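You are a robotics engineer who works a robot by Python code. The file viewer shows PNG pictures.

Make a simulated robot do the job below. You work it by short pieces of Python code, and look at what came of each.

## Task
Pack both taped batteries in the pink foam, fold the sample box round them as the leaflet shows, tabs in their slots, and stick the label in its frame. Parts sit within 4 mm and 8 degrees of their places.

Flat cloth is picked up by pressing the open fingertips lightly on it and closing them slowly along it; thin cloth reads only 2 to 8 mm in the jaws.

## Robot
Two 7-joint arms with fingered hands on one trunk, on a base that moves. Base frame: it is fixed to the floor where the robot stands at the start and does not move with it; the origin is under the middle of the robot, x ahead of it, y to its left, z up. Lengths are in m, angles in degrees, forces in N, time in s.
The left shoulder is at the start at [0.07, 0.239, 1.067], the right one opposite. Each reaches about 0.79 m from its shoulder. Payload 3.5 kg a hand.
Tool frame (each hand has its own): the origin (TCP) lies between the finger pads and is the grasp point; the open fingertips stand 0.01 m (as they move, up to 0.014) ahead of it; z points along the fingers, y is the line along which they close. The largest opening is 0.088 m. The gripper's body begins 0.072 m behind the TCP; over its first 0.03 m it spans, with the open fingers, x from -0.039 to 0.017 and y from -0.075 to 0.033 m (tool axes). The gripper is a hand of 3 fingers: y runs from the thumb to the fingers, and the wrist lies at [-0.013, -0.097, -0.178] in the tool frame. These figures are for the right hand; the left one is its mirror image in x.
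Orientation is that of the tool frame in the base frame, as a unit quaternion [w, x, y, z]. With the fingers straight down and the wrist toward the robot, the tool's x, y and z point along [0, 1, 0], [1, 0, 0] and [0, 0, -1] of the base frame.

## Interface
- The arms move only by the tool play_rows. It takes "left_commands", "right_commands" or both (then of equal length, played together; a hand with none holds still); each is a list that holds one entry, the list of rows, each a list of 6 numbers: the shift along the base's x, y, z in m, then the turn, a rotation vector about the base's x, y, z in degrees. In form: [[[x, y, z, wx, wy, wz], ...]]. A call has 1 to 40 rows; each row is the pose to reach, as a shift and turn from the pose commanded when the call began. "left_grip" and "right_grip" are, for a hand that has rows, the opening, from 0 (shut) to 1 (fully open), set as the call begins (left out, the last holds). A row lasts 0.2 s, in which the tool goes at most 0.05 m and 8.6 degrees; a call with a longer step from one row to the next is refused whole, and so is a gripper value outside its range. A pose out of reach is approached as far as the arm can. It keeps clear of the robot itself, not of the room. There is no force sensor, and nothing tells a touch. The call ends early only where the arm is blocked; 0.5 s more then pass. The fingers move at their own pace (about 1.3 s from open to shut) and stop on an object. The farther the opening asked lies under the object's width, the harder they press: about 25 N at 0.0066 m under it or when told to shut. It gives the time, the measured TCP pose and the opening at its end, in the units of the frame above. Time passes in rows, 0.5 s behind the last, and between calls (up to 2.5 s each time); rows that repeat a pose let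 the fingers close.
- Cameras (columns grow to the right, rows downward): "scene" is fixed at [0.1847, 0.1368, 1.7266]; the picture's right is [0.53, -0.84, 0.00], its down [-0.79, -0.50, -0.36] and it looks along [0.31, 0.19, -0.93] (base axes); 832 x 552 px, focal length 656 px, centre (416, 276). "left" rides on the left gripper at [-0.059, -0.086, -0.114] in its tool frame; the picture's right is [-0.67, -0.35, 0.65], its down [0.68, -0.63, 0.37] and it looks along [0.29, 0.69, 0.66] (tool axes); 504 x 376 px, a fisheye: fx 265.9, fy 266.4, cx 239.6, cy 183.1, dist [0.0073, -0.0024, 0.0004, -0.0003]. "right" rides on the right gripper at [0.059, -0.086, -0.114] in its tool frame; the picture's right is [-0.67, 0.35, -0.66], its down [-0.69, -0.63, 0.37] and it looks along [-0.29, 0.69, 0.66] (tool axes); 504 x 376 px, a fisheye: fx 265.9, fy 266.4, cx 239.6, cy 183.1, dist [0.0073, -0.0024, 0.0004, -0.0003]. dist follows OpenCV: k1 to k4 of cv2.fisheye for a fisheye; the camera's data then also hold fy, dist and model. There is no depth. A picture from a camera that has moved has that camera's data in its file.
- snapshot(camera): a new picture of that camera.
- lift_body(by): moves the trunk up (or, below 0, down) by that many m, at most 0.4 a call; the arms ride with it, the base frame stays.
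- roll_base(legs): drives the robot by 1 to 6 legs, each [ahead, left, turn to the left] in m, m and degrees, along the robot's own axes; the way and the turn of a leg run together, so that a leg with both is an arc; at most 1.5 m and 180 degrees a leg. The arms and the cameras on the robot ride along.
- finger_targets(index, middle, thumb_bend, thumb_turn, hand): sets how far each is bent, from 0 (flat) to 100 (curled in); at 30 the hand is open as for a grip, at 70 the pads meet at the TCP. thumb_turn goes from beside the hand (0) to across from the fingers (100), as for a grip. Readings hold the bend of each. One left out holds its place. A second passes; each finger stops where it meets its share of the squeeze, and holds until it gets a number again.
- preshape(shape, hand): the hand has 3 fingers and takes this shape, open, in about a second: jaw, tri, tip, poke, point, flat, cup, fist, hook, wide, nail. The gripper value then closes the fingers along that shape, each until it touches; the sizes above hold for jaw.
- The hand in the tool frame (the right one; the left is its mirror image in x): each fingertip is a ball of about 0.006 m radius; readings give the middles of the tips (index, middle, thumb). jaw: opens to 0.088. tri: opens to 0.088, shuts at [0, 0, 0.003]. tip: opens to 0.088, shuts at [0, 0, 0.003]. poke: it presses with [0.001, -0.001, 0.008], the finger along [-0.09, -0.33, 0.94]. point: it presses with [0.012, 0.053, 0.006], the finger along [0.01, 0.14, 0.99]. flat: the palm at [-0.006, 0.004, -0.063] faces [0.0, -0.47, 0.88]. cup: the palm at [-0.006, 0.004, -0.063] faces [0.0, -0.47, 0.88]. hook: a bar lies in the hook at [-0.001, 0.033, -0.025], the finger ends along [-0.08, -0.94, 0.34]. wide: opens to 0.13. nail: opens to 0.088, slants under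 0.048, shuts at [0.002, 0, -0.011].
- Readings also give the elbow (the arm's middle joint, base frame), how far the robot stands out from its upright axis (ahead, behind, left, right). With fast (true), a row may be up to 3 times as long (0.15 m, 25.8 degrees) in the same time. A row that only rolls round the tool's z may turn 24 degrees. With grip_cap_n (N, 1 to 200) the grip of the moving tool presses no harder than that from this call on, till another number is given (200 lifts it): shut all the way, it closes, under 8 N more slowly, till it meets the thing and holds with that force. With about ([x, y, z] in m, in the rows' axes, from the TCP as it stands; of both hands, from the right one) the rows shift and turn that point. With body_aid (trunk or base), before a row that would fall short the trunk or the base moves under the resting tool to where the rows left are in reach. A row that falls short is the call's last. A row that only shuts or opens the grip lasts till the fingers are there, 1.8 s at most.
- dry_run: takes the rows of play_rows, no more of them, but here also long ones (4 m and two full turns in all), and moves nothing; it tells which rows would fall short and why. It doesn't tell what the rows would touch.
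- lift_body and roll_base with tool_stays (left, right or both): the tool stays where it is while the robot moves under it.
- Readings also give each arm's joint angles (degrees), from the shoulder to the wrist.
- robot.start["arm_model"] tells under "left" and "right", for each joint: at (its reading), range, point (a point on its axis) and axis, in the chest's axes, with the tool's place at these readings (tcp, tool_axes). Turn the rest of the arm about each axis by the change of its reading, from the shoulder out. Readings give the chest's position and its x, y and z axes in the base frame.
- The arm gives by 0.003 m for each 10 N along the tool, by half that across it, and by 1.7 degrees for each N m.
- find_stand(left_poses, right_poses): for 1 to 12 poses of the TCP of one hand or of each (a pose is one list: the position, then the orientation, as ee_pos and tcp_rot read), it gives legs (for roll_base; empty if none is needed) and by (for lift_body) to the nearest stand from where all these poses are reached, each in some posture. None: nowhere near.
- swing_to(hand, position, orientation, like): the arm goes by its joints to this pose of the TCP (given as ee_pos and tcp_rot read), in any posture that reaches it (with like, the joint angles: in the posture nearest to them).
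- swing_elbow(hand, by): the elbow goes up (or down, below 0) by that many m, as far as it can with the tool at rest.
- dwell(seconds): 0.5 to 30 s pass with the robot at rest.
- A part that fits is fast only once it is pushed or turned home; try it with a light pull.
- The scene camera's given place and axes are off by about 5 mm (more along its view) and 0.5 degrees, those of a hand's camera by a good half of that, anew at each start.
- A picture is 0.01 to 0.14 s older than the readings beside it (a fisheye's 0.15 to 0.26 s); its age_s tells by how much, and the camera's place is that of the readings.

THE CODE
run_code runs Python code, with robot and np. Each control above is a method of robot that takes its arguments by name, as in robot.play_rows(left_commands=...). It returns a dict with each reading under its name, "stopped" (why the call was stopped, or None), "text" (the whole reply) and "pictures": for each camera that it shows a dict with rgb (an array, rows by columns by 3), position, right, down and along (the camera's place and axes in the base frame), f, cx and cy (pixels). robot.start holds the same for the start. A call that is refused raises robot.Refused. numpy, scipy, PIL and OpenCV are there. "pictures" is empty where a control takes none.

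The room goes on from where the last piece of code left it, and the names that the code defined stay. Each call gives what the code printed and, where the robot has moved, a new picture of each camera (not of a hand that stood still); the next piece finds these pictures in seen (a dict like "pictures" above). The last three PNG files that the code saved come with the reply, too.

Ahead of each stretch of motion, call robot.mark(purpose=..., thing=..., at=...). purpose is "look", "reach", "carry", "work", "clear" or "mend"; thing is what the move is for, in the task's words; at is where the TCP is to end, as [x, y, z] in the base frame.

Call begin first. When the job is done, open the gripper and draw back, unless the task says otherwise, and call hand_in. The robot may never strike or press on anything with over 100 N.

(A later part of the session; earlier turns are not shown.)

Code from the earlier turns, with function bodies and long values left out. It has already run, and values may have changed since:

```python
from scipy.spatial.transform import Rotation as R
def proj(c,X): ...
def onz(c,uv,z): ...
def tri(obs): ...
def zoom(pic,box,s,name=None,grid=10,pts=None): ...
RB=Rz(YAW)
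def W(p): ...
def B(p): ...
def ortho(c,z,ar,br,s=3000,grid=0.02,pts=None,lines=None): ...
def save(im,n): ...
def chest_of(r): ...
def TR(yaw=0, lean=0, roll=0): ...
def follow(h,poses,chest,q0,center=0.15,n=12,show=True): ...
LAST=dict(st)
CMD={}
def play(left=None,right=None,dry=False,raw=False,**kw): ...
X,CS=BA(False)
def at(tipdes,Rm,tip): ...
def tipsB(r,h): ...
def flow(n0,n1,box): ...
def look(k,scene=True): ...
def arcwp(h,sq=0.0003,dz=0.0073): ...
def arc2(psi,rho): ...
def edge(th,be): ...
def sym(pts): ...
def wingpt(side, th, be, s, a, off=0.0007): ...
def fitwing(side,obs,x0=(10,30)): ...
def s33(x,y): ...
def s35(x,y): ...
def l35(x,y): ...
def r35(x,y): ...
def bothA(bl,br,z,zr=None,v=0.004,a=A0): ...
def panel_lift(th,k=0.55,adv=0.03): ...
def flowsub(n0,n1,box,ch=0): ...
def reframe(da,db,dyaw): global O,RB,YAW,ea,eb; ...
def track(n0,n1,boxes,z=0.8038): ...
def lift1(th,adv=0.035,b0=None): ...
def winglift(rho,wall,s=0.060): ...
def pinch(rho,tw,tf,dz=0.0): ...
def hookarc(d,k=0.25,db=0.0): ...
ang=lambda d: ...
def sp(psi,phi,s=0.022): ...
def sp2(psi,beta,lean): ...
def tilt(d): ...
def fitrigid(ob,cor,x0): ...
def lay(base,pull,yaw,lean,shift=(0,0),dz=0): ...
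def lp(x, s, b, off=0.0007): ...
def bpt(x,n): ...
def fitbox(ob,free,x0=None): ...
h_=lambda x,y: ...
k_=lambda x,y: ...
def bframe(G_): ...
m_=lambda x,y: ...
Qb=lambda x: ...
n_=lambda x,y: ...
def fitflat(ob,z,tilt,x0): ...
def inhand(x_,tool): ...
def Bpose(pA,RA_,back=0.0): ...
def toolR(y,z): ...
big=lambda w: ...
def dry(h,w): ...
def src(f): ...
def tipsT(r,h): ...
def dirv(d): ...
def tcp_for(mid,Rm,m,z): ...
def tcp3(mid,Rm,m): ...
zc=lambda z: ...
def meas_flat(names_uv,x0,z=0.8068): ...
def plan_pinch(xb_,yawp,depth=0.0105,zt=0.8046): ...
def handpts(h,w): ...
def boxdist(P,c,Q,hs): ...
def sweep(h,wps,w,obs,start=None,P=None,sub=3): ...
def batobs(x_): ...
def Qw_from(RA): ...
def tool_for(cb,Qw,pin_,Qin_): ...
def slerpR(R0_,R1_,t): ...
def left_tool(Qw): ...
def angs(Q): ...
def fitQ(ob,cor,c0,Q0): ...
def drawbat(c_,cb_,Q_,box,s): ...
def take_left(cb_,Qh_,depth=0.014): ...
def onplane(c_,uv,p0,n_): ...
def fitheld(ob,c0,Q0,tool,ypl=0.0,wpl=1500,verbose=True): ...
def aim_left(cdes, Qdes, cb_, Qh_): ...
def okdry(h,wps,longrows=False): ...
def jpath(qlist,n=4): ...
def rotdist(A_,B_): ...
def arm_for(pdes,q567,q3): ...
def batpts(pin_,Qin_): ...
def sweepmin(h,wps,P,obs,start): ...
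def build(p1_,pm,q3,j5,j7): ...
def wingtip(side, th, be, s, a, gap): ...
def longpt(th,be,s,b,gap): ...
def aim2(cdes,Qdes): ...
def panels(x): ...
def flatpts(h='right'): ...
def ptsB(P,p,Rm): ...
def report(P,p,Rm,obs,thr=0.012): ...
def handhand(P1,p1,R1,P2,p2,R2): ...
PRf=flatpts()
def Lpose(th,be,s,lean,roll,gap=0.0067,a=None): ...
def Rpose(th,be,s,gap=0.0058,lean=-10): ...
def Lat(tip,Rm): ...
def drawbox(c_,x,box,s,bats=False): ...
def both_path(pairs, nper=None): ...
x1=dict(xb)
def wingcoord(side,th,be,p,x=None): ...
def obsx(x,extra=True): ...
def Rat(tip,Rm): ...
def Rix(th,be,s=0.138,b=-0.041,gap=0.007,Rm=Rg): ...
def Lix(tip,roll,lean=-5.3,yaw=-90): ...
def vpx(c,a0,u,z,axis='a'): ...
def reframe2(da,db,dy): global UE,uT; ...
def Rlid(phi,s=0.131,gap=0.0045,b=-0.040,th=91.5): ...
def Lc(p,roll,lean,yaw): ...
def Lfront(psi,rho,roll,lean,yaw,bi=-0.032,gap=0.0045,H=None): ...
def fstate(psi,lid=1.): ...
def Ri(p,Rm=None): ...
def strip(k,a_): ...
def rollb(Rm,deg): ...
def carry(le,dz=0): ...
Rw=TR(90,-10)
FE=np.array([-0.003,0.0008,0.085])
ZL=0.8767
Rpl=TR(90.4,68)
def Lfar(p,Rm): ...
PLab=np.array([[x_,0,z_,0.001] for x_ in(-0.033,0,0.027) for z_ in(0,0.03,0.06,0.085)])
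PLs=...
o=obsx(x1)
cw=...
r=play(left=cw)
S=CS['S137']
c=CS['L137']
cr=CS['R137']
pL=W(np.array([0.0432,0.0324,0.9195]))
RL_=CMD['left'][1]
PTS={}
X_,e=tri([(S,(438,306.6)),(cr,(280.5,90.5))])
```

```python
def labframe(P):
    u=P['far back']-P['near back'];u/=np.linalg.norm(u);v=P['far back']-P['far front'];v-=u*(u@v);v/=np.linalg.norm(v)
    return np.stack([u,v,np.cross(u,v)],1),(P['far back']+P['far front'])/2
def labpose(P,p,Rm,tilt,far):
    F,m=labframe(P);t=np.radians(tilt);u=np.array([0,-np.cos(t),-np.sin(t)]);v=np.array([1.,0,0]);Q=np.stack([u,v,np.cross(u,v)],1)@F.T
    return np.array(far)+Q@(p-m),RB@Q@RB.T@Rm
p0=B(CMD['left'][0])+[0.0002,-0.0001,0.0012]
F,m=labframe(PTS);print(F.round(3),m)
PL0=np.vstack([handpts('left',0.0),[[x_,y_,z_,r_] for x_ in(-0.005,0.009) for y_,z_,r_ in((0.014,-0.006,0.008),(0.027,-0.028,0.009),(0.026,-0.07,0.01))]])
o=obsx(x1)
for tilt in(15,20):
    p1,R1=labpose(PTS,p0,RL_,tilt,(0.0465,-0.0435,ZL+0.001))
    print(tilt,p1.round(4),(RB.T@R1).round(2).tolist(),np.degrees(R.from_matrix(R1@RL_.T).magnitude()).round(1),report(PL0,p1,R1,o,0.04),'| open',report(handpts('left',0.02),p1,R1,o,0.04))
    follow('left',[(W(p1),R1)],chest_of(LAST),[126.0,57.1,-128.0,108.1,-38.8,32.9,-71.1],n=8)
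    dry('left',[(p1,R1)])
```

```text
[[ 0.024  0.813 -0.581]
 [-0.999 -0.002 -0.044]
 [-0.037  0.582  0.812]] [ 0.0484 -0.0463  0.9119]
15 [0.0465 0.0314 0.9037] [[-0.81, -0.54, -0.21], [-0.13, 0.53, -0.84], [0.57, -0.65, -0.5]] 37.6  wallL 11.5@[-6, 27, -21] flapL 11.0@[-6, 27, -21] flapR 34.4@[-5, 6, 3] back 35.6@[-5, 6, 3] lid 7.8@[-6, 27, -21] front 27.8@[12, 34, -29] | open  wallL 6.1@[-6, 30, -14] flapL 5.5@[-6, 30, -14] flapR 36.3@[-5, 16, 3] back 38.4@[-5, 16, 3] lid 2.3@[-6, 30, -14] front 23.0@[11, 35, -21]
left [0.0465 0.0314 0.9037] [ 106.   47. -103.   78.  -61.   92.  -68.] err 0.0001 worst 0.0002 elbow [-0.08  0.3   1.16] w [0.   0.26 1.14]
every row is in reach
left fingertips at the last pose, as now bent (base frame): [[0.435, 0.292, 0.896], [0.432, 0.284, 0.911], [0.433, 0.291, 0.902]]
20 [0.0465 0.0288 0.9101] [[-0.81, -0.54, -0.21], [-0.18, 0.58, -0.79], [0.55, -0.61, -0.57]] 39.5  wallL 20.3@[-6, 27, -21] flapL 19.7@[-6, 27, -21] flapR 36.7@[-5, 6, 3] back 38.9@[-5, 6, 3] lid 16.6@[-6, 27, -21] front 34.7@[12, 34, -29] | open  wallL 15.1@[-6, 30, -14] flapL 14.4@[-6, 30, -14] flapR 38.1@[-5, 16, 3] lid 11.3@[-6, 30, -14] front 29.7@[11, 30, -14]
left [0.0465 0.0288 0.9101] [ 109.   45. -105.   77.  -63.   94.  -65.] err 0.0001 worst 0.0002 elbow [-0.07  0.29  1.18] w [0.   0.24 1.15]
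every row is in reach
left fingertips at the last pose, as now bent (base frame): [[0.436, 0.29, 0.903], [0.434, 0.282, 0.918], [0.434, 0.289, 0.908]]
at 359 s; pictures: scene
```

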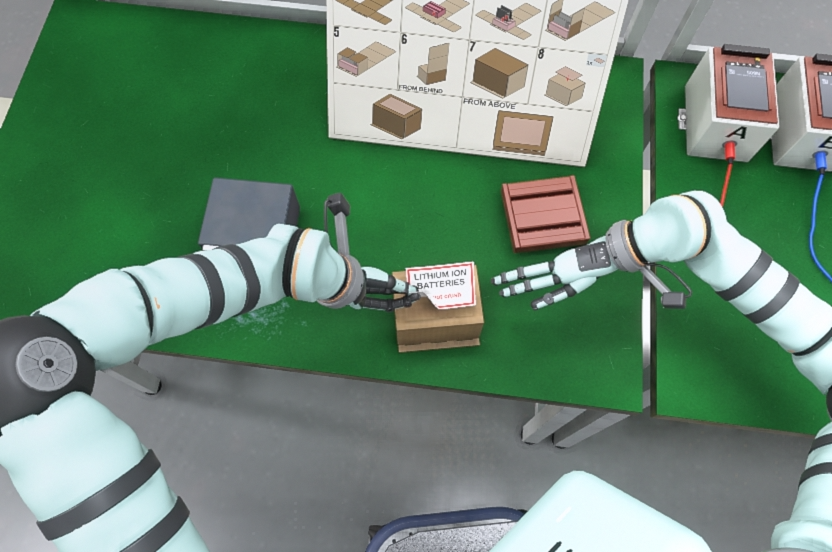

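```python
p1,R1=labpose(PTS,p0,RL_,19,(0.0465,-0.0435,ZL+0.009))
w=[(p0+(p1-p0)*t+[0,0,dz],slerpR(RL_,R1,t)) for t,dz in((0.17,0.001),(0.35,0.002),(0.53,0.002),(0.71,0.002),(0.87,0.0015),(0.97,0.0005),(1,0),(1,-0.0002))]
ok,t=okdry('left',w);print(t)
if ok:
    r=play(left=w)
    look(138)
    print(tipsT(r,'left'),r['left_bend'])
    zoom(CS['L138'],(190,130,400,320),5,'a.png')
    zoom(CS['S138'],(370,250,510,360),8,'b.png')
    zoom(CS['R138'],(200,30,340,150),7,'c.png')
```

```text
every row is in reach
left fingertips at the last pose, as now bent (base frame): [[0.436, 0.291, 0.909], [0.433, 0.282, 0.924], [0.434, 0.289, 0.915]]
t 360.6 stopped None
left [0.0459 0.029  0.9178] y [-0.544  0.572 -0.614] z [-0.213 -0.802 -0.558] w 0.0001 q [121.7, 40.8, -125.6, 78.3, -41.4, 87.2, -74.7]
right [ 0.0433 -0.1648  0.8666] y [0.004 0.983 0.182] z [-0.003  0.182 -0.983] w 0.0001 q [53.3, 56.7, -36.8, 100.1, -97.8, 78.4, 107.7]
   left meas-cmd mm [-0.6 -0.4  1.1] deg [-0.02  0.13 -0.05]
L138 tool [0.0464 0.0292 0.9177] dev mm [[0.5, 0.2, 0.9], [-0.6, -0.3, 0.1], [0.1, 0.1, -1.0]] [[-0.04, 0.06, -0.13], [0.01, 0.04, 0.04], [0.03, -0.1, 0.09]]
R138 tool [ 0.0435 -0.1651  0.8667] dev mm [[-0.5, -1.0, 0.2], [-0.3, 0.3, -0.1], [0.8, 0.7, -0.1]] [[0.22, -0.01, 0.06], [0.13, 0.12, -0.13], [-0.35, -0.1, 0.07]]
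[[-0.0062  0.0038  0.0031]
 [ 0.009  -0.0033  0.0011]
 [ 0.0005  0.0028 -0.0012]] [71.0, 73.0, 75.0, 100.0]
at 361 s; pictures: scene, left, a.png, b.png, c.png
```

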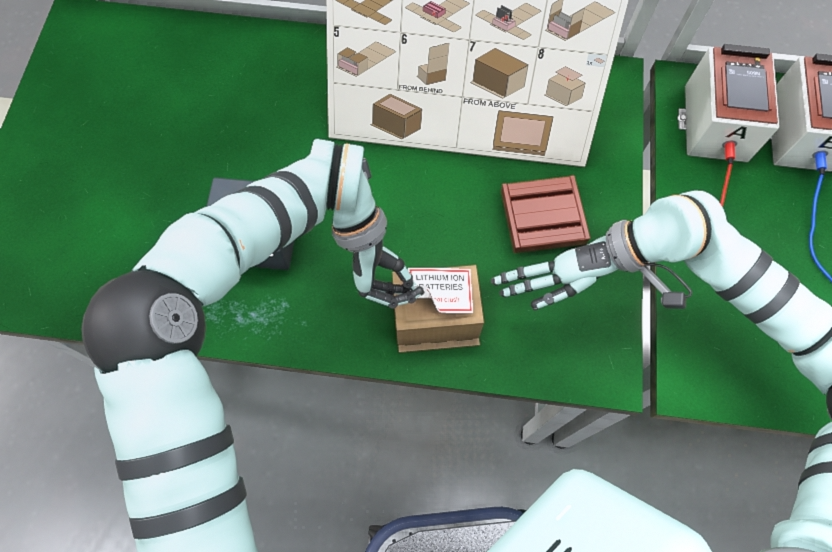

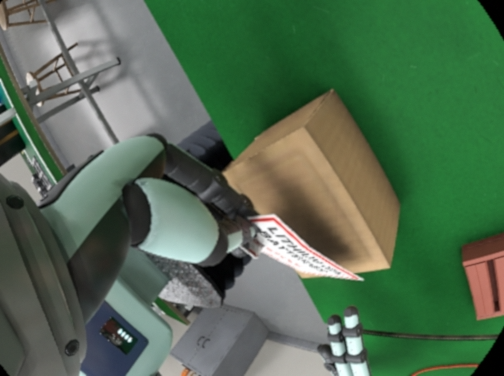

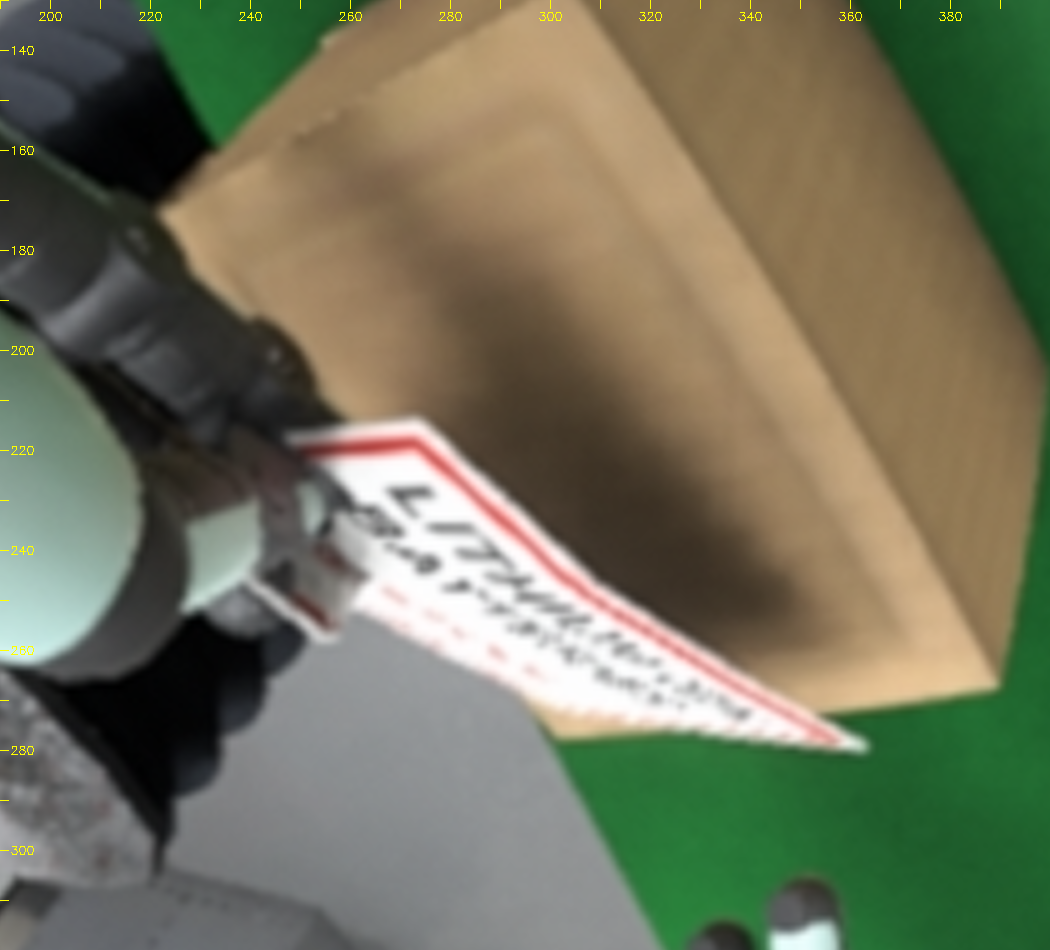

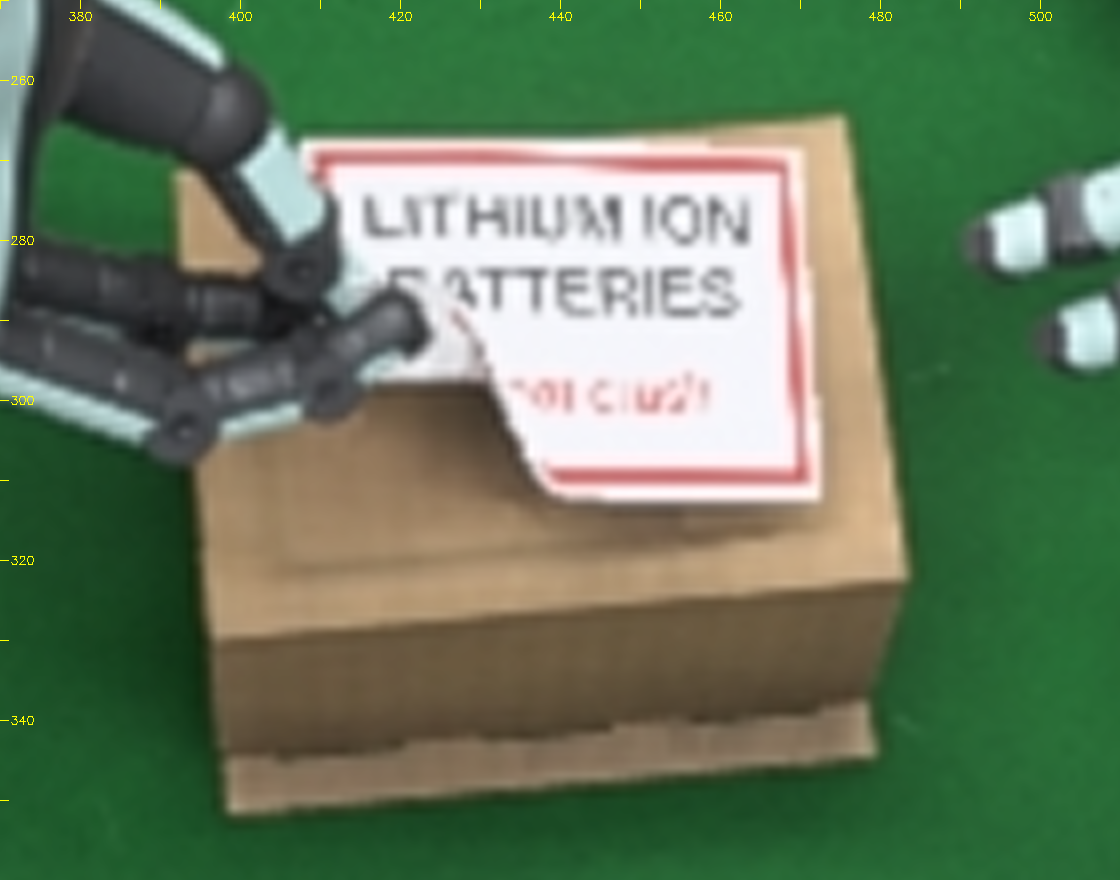

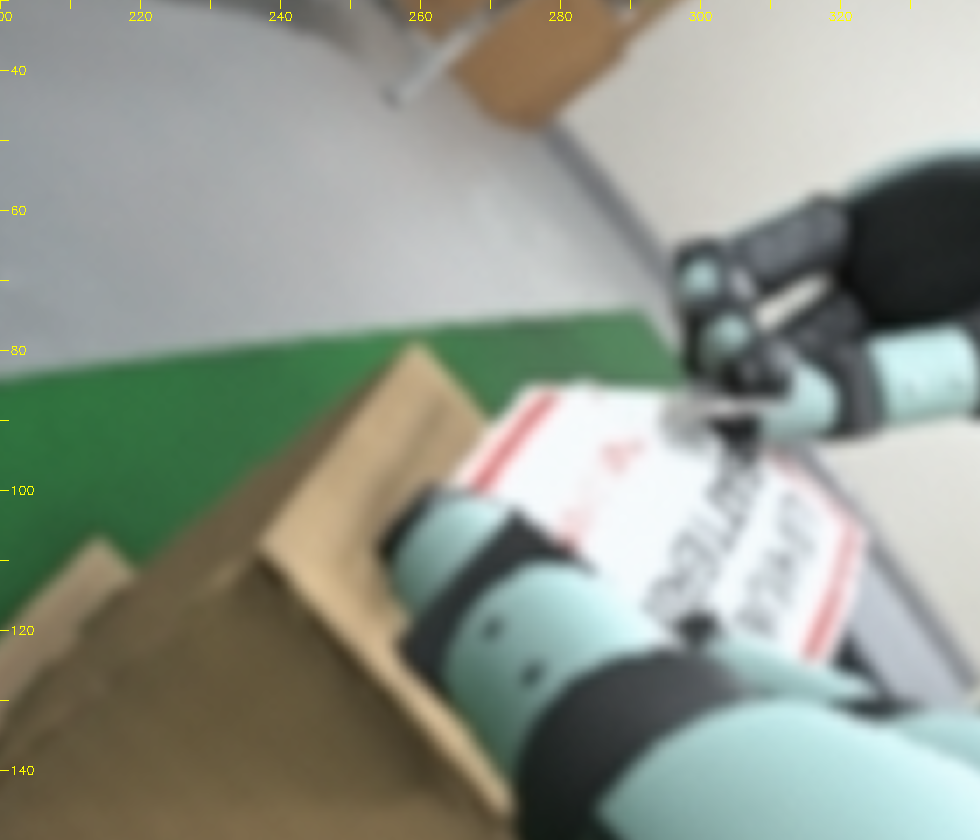

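```python
S=CS['S138'];c=CS['L138'];cr=CS['R138']
PTS={}
for nm,obs_ in(('near back',[(S,(409.5,269.6)),(c,(273.5,218.3)),(cr,(321.3,105.3))]),('far back',[(S,(467.8,270.6)),(c,(357,278.3))]),('far front',[(S,(470.4,309.4)),(c,(298,271))])):
    X_,e=tri(obs_);PTS[nm]=B(X_);print(nm,B(X_).round(4),e)
print(np.linalg.norm(PTS['near back']-PTS['far back']),np.linalg.norm(PTS['far front']-PTS['far back']))
X_,e=tri([(S,(438.5,309.2)),(cr,(278,86.5))]);print('kink',B(X_),e)
F,m=labframe(PTS);print(F.round(3),m)
# check of both cameras on the lid's corners
for nm,obs_ in(('lid back right',[(S,(475.6,264.6)),(c,(389.8,267.4))]),('lid front right',[(S,(483.3,322.3)),(c,(301,278))])):
    X_,e=tri(obs_);print(nm,B(X_).round(4),e)
im=zoom(c,(270,240,380,295),10,pts=proj(c,W(np.array([B(onz(S,(470.4,309.4),z)) for z in(0.88,0.885,0.89,0.895)]))));save(im,'a.png')
```

```text
near back [0.0719 0.0347 0.9191] [array([-0.3,  0.7]), array([-0.4,  0.7]), array([0.6, 0.8])]
far back [ 0.0737 -0.0456  0.8935] [array([-0.3,  0.3]), array([0.7, 0.6])]
far front [ 0.0194 -0.0419  0.8858] [array([-1.3,  1. ]), array([1.9, 1.9])]
0.08427228431118625 0.05492254168478952
kink [0.0189 0.0004 0.9012] [array([0. , 0.8]), array([0.8, 0.5])]
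[[ 0.022  0.988 -0.155]
 [-0.953 -0.027 -0.303]
 [-0.303  0.155  0.94 ]] [ 0.0466 -0.0437  0.8897]
lid back right [ 0.0892 -0.0602  0.8744] [array([-0.2,  0.2]), array([0.4, 0.3])]
lid front right [ 0.0037 -0.0599  0.876 ] [array([-0.2,  0.1]), array([0.2, 0.2])]
at 361 s; pictures: a.png
```

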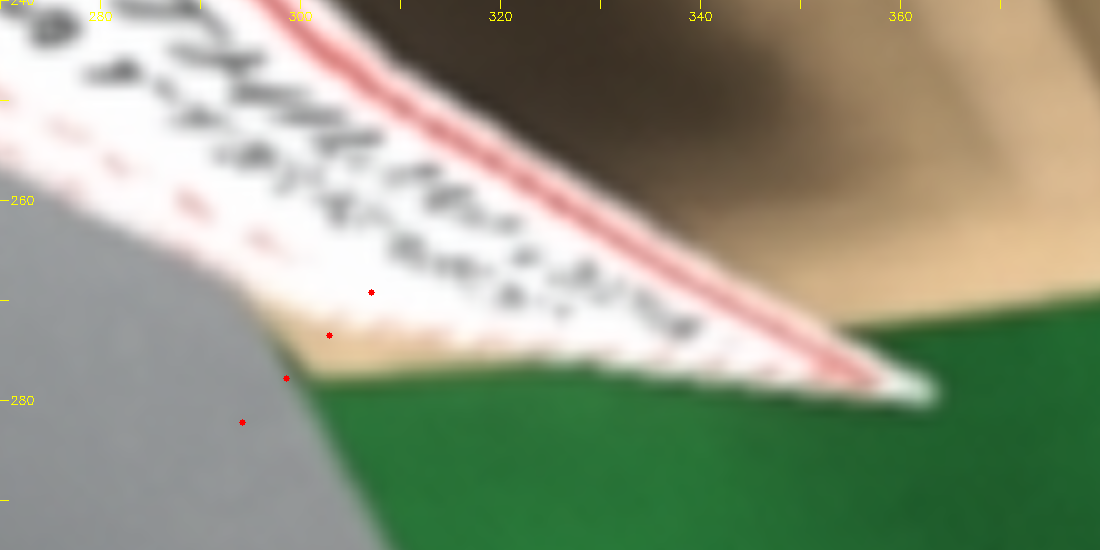

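```python
PTS['far front']=B(onz(S,(470.4,309.4),0.8843));PTS['far back']=PTS['far back']+[0,0,0.001]
print(PTS, np.linalg.norm(PTS['far front']-PTS['far back']))
F,m=labframe(PTS);print(F.round(3),m)
RL_=CMD['left'][1];p0=B(CMD['left'][0])
p1,R1=labpose(PTS,p0,RL_,19,(0.0465,-0.0435,ZL+0.0018))
print(p1,np.degrees(R.from_matrix(R1@RL_.T).as_rotvec())@RB,report(PL0,p1,R1,o,0.03),'| open',report(handpts('left',0.02),p1,R1,o,0.03))
Rq_=rollb(TR(90,-17),-4)
print([(RB.T@Rq_@v).round(4) for v in tipsT(LAST,'right')])
seq=[(0.35,0.002,(0.053,-0.066,0.899),0.3),(0.7,0.0025,(0.053,-0.052,0.898),0.65),(0.92,0.0015,(0.053,-0.042,0.896),0.9),(1,0.0005,(0.053,-0.038,0.894),1),(1,0,(0.053,-0.037,0.893),1)]
Ls,Rs=both_path([((p0+(p1-p0)*t+[0,0,dz],slerpR(RL_,R1,t)),Rat(m_,slerpR(Rw,Rq_,s_)),1) for t,dz,m_,s_ in seq])
r=play(left=Ls,right=Rs,raw=True,dry=True)
print(report(PRf,B(Rs[-1][0]),Rs[-1][1],o,0.03))
```

```text
{'near back': array([0.0719, 0.0347, 0.9191]), 'far back': array([ 0.0737, -0.0456,  0.8945]), 'far front': array([ 0.0212, -0.0439,  0.8843])} 0.05350938575332466
[[ 0.022  0.981 -0.192]
 [-0.956 -0.036 -0.291]
 [-0.292  0.19   0.937]] [ 0.0474 -0.0448  0.8894]
[0.0481 0.0297 0.9081] [ 1.885  10.9218  2.2489]  wallL 20.2@[-6, 27, -21] flapL 18.9@[-5, 14, -6] lid 15.7@[-5, 14, -6] | open  wallL 15.5@[-6, 30, -14] flapL 14.5@[-5, 16, 3] lid 11.5@[-5, 16, 3]
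[array([-0.0129,  0.0714,  0.0428]), array([0.0057, 0.0806, 0.0412]), array([-0.0377,  0.0334,  0.0498])]
5 rows every row is in reach
left fingertips at the last pose, as now bent (base frame): [[0.437, 0.292, 0.901], [0.437, 0.284, 0.915], [0.434, 0.291, 0.907]]
right fingertips at the last pose, as now bent (base frame): [[0.474, 0.222, 0.892], [0.483, 0.24, 0.892], [0.477, 0.176, 0.9]]
 wallR 17.8@[-9, 77, -25] flapR 12.0@[-9, 88, -16] back 29.0@[-9, 88, -16] lid 8.8@[-9, 88, -16] front 26.9@[41, 43, -37]
at 361 s; pictures: scene
```

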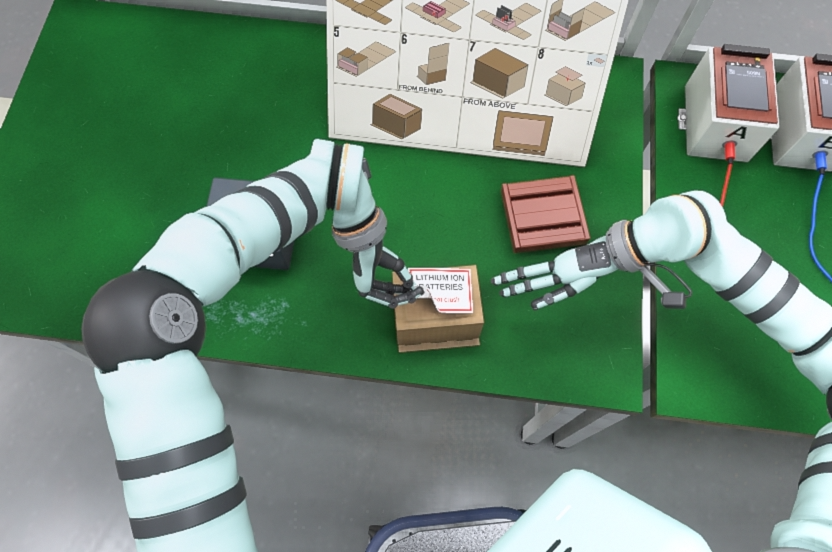

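```python
robot.mark(purpose='carry',thing='label into its frame on the lid',at=Ls[-1][0].tolist())
r=play(left=Ls,right=Rs,raw=True)
look(139)
print(tipsT(r,'left'),r['left_bend'])
zoom(CS['L139'],(190,130,420,320),5,'a.png')
zoom(CS['S139'],(370,250,510,360),8,'b.png')
fr=[(a_,b_) for a_ in(0.0195,0.0735) for b_ in(-0.0435,0.0415)]
save(ortho(CS['S139'],0.877,(-0.015,0.105),(-0.075,0.075),s=7000,grid=0.01,pts=fr),'c.png')
```

```text
t 362.1 stopped None
left [0.0475 0.0288 0.9081] y [-0.668  0.566 -0.483] z [-0.283 -0.793 -0.539] w 0.0001 q [117.0, 35.7, -126.3, 67.4, -42.7, 102.7, -79.3]
right [ 0.047  -0.1187  0.849 ] y [-0.015  0.955  0.296] z [ 0.062  0.296 -0.953] w 0.0001 q [50.2, 49.8, -36.2, 99.9, -98.9, 70.2, 107.8]
   left meas-cmd mm [-0.6 -0.9 -0. ] deg [ 0.02 -0.19 -0.03]
   right meas-cmd mm [-0.2 -1.8 -2.1] deg [ 0.24  0.35 -0.21]
L139 tool [0.0479 0.0294 0.9088] dev mm [[0.2, 0.3, 1.4], [-0.4, -0.6, -0.7], [0.2, 0.3, -0.7]] [[0.0, 0.0, -0.06], [0.01, -0.1, 0.02], [-0.01, 0.09, 0.04]]
R139 tool [ 0.0471 -0.1178  0.8499] dev mm [[-0.0, 0.0, -0.4], [-0.1, -0.9, -0.9], [0.1, 0.9, 1.2]] [[0.17, 0.04, -0.11], [0.04, 0.15, -0.05], [-0.2, -0.2, 0.16]]
[[-0.0062  0.0038  0.0031]
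 [ 0.0088 -0.0021  0.0001]
 [ 0.0004  0.0033  0.0008]] [71.0, 73.0, 74.0, 100.0]
at 362 s; pictures: scene, right, left, a.png, b.png, c.png
```

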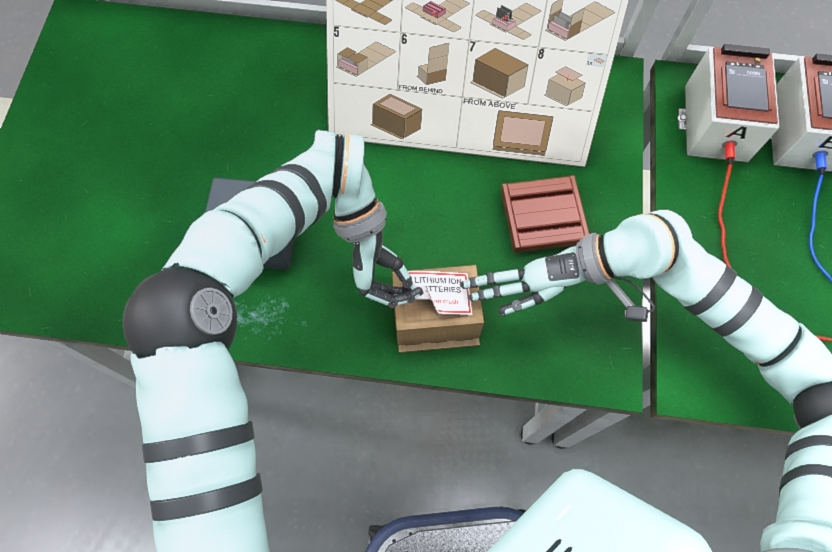

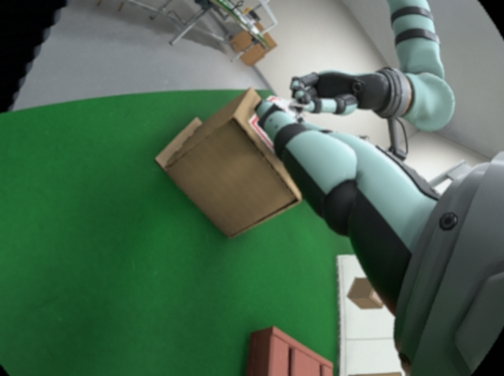

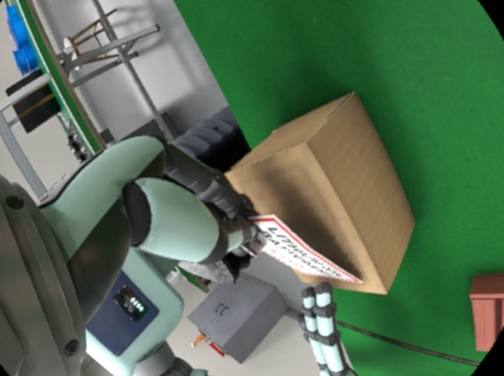

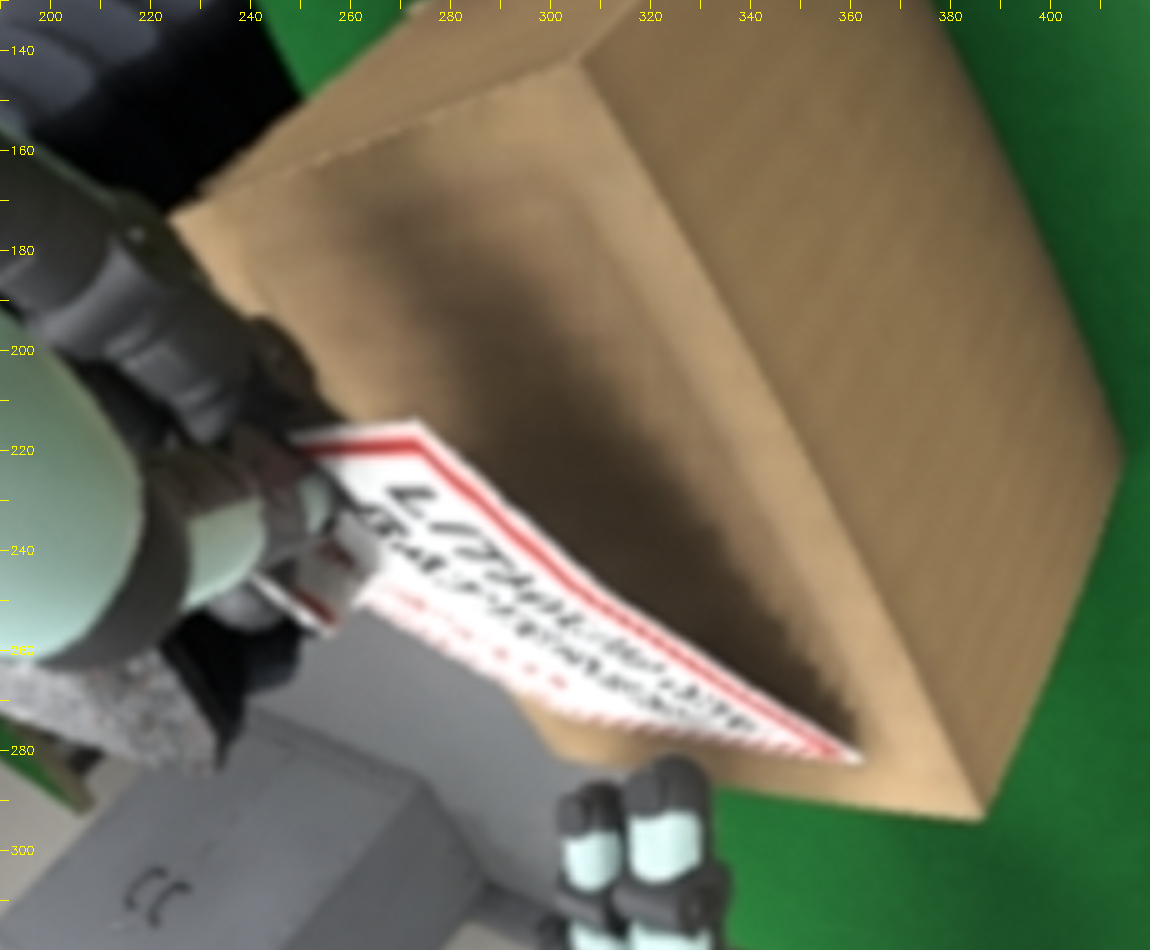

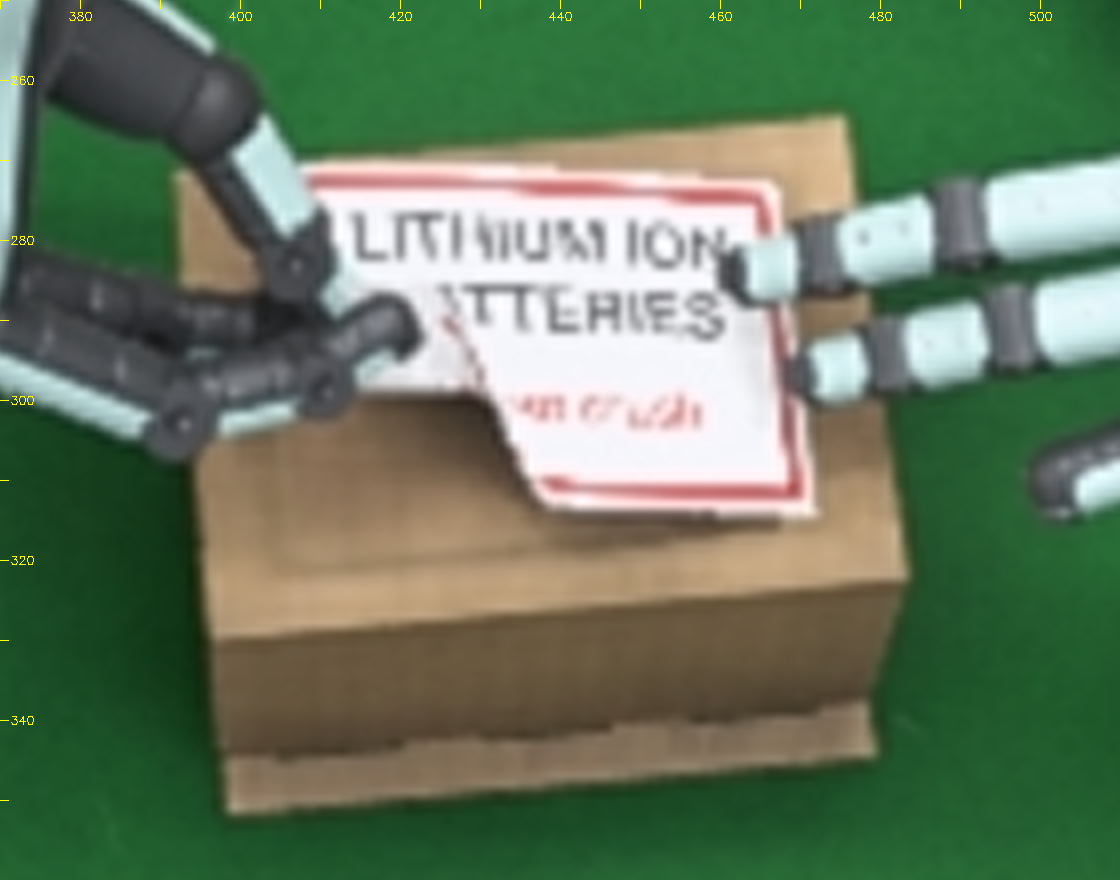

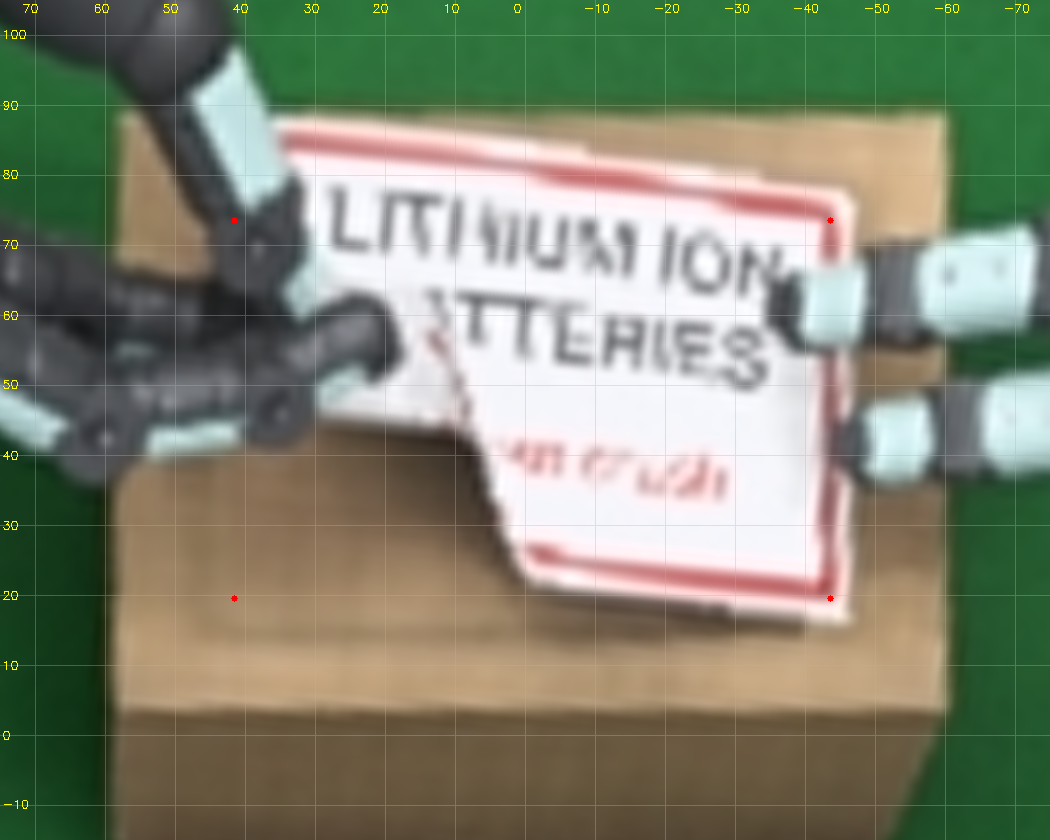

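```python
p0,RL_=B(CMD['left'][0]),CMD['left'][1]
seq=[(-0.0012,(0.054,-0.033,0.889)),(-0.0025,(0.055,-0.0305,0.885)),(-0.0033,(0.055,-0.030,0.8822)),(-0.0035,(0.055,-0.030,0.8805)),(-0.0035,(0.055,-0.030,0.880))]
Ls,Rs=both_path([((p0+[0,0,dz],RL_),Rat(m_,Rq_),1) for dz,m_ in seq])
robot.mark(purpose='work',thing="press the label's far end onto the lid",at=Rs[-1][0].tolist())
r=play(left=Ls,right=Rs,raw=True)
look(140)
print(tipsB(r,'right'),r['left_bend'])
zoom(CS['L140'],(190,130,420,320),5,'a.png')
save(ortho(CS['S140'],0.877,(-0.015,0.105),(-0.075,0.075),s=7000,grid=0.01,pts=fr),'c.png')
```

```text
t 364.3 stopped None
left [0.0473 0.0299 0.9054] y [-0.668  0.566 -0.483] z [-0.283 -0.793 -0.539] w 0.0001 q [117.0, 35.7, -126.2, 67.7, -42.6, 102.2, -79.0]
right [ 0.0495 -0.111   0.8368] y [-0.017  0.954  0.298] z [ 0.06   0.298 -0.953] w 0.0806 q [49.5, 47.8, -36.2, 98.7, -100.5, 70.2, 107.2]
   left meas-cmd mm [-0.8  0.2  0.8] deg [ 0.02 -0.19 -0.03]
   right meas-cmd mm [ 0.3 -1.1 -1.3] deg [ 0.37  0.41 -0.08]
L140 tool [0.0478 0.0298 0.9053] dev mm [[0.2, -0.1, 0.6], [-0.5, 0.1, 0.1], [0.3, -0.0, -0.7]] [[-0.0, 0.0, -0.06], [0.01, -0.1, 0.02], [-0.01, 0.09, 0.04]]
R140 tool [ 0.0494 -0.1106  0.8375] dev mm [[0.1, -0.2, 0.0], [0.1, -0.4, -0.7], [-0.2, 0.7, 0.7]] [[0.26, -0.0, -0.02], [0.06, 0.21, -0.03], [-0.31, -0.2, 0.05]]
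[[ 0.0374 -0.0397  0.8807]
 [ 0.0557 -0.0299  0.8811]
 [ 0.0122 -0.0779  0.8871]] [71.0, 73.0, 74.0, 100.0]
at 364 s; pictures: scene, right, left, a.png, c.png
```

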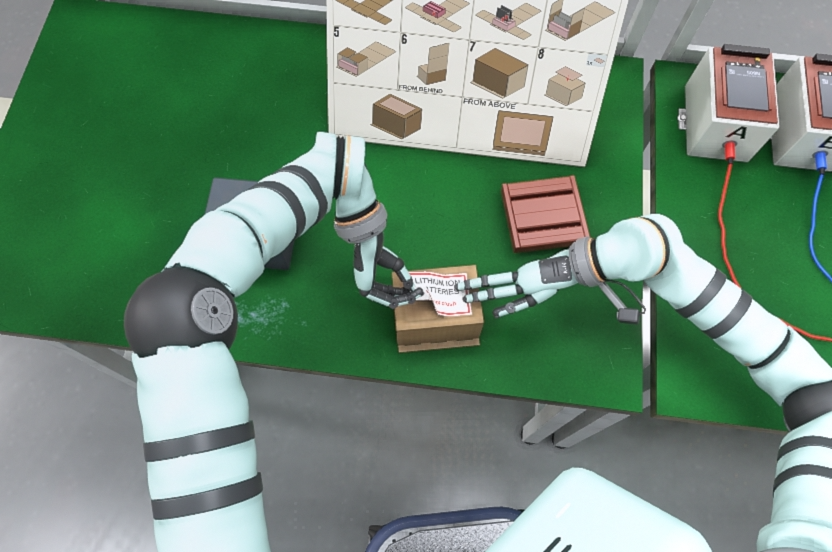

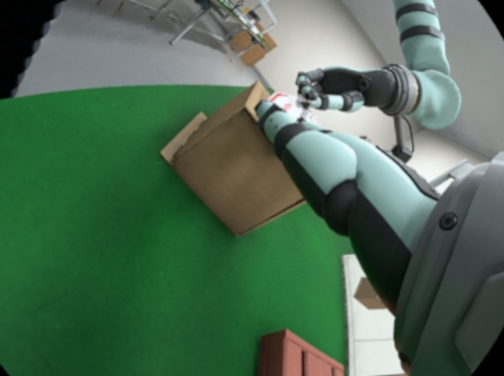

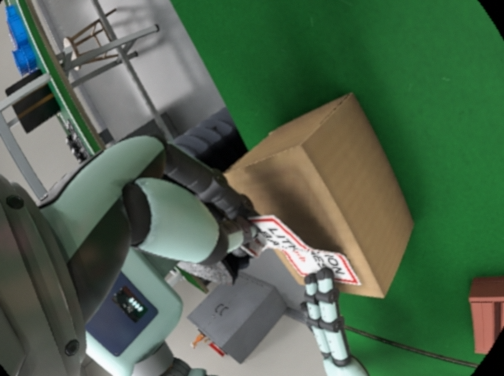

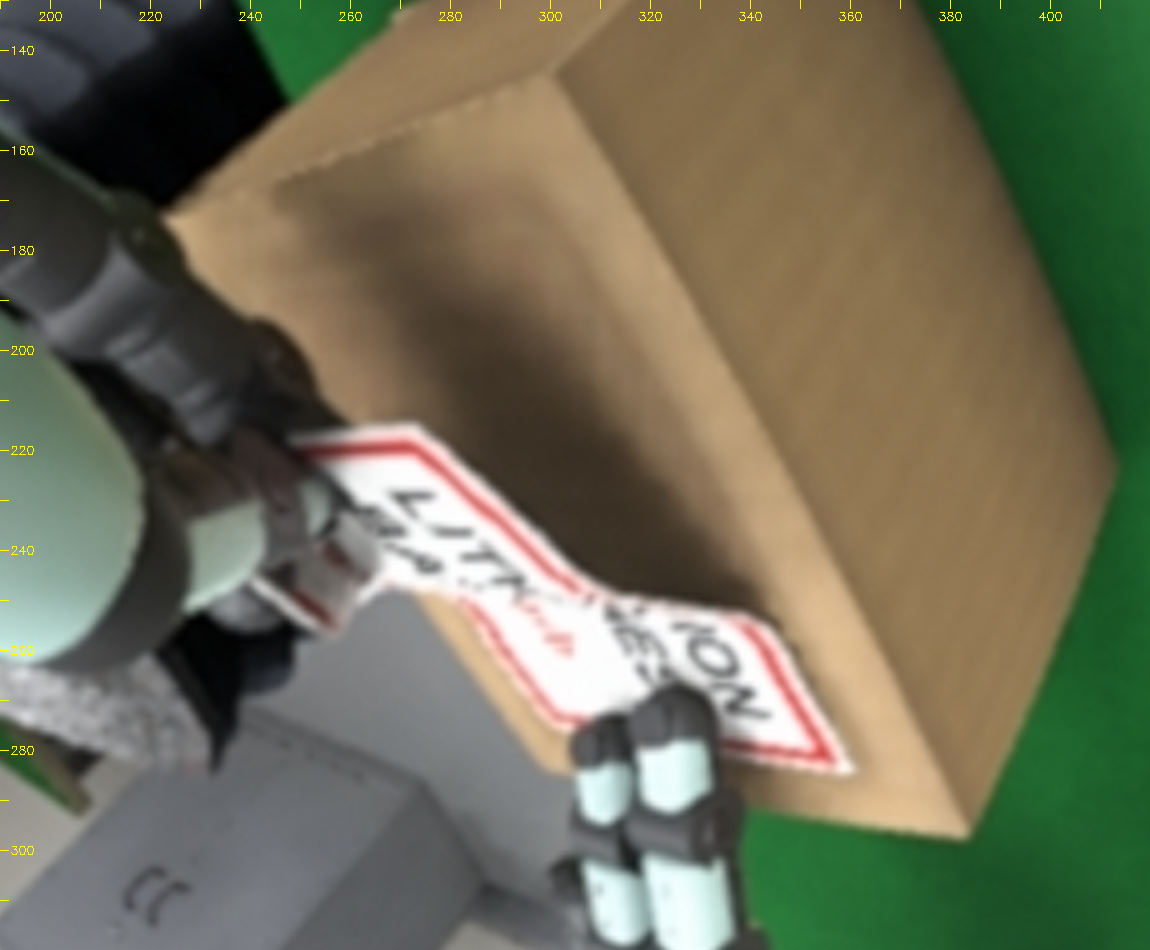

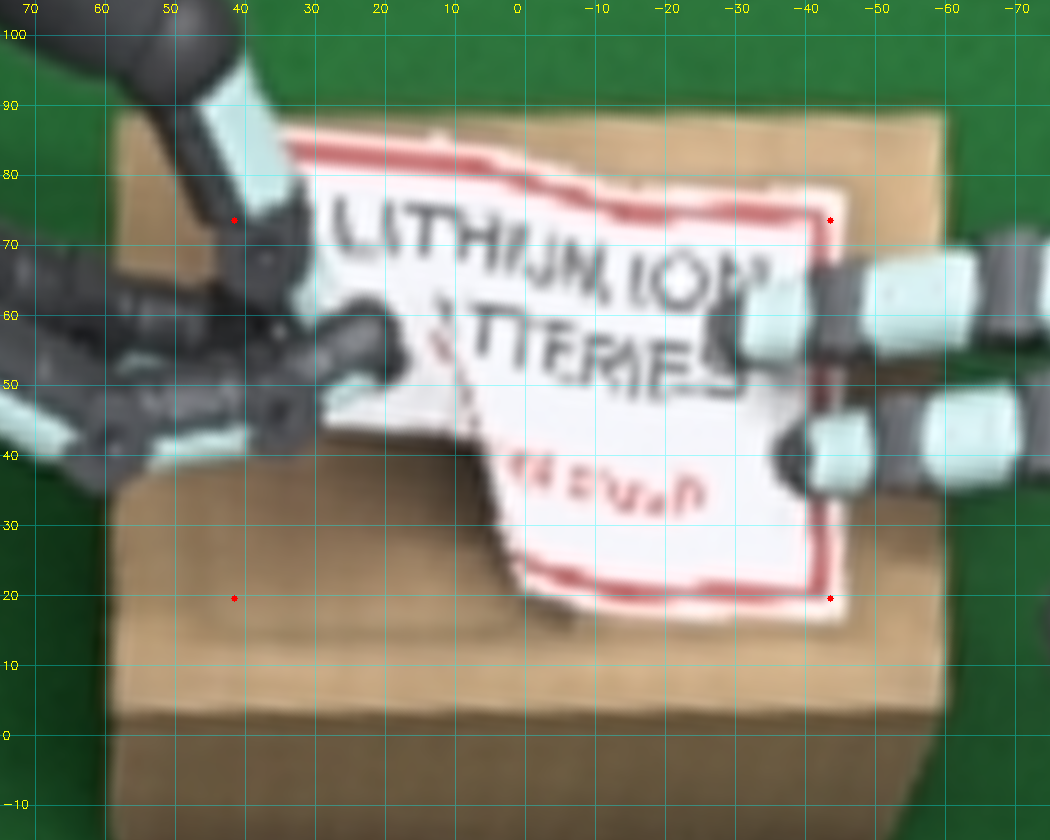

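```python
p0,RL_=B(CMD['left'][0]),CMD['left'][1]
robot.mark(purpose='clear',thing='let go of the label',at=W(p0+[0,0.06,0.01]).tolist())
r=play(left=[(p0,RL_)],left_grip=0.26)
look(141)
print(tipsB(r,'left'),r['left_bend'])
zoom(CS['L141'],(190,130,420,320),5,'a.png')
save(ortho(CS['S141'],0.877,(-0.015,0.105),(-0.075,0.075),s=7000,grid=0.01,pts=fr),'c.png')
```

```text
t 366.8 stopped None
left [0.0454 0.0307 0.9056] y [-0.672  0.566 -0.478] z [-0.286 -0.794 -0.537] w 0.0232 q [116.9, 35.7, -126.3, 67.5, -42.8, 102.8, -79.4]
right [ 0.0489 -0.1112  0.8381] y [-0.015  0.953  0.302] z [ 0.062  0.302 -0.951] w 0.0002 q [49.4, 47.8, -36.1, 98.6, -100.3, 70.2, 107.1]
   left meas-cmd mm [-2.7  1.   1. ] deg [0.01 0.23 0.02]
L141 tool [0.0469 0.0303 0.9057] dev mm [[0.3, 0.2, 1.2], [-1.5, 0.4, -0.1], [1.2, -0.6, -1.1]] [[0.08, 0.07, -0.12], [-0.04, 0.08, 0.07], [-0.04, -0.15, 0.05]]
R141 tool [ 0.0489 -0.1105  0.8383] dev mm [[-0.4, 0.2, 0.4], [0.0, -0.7, -0.2], [0.3, 0.6, -0.2]] [[0.24, 0.13, -0.06], [0.18, 0.11, -0.07], [-0.42, -0.24, 0.13]]
[[0.0358 0.0396 0.8908]
 [0.0264 0.0367 0.9017]
 [0.0561 0.0176 0.9117]] [59.0, 59.0, 60.0, 100.0]
at 367 s; pictures: scene, right, left, a.png, c.png
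```

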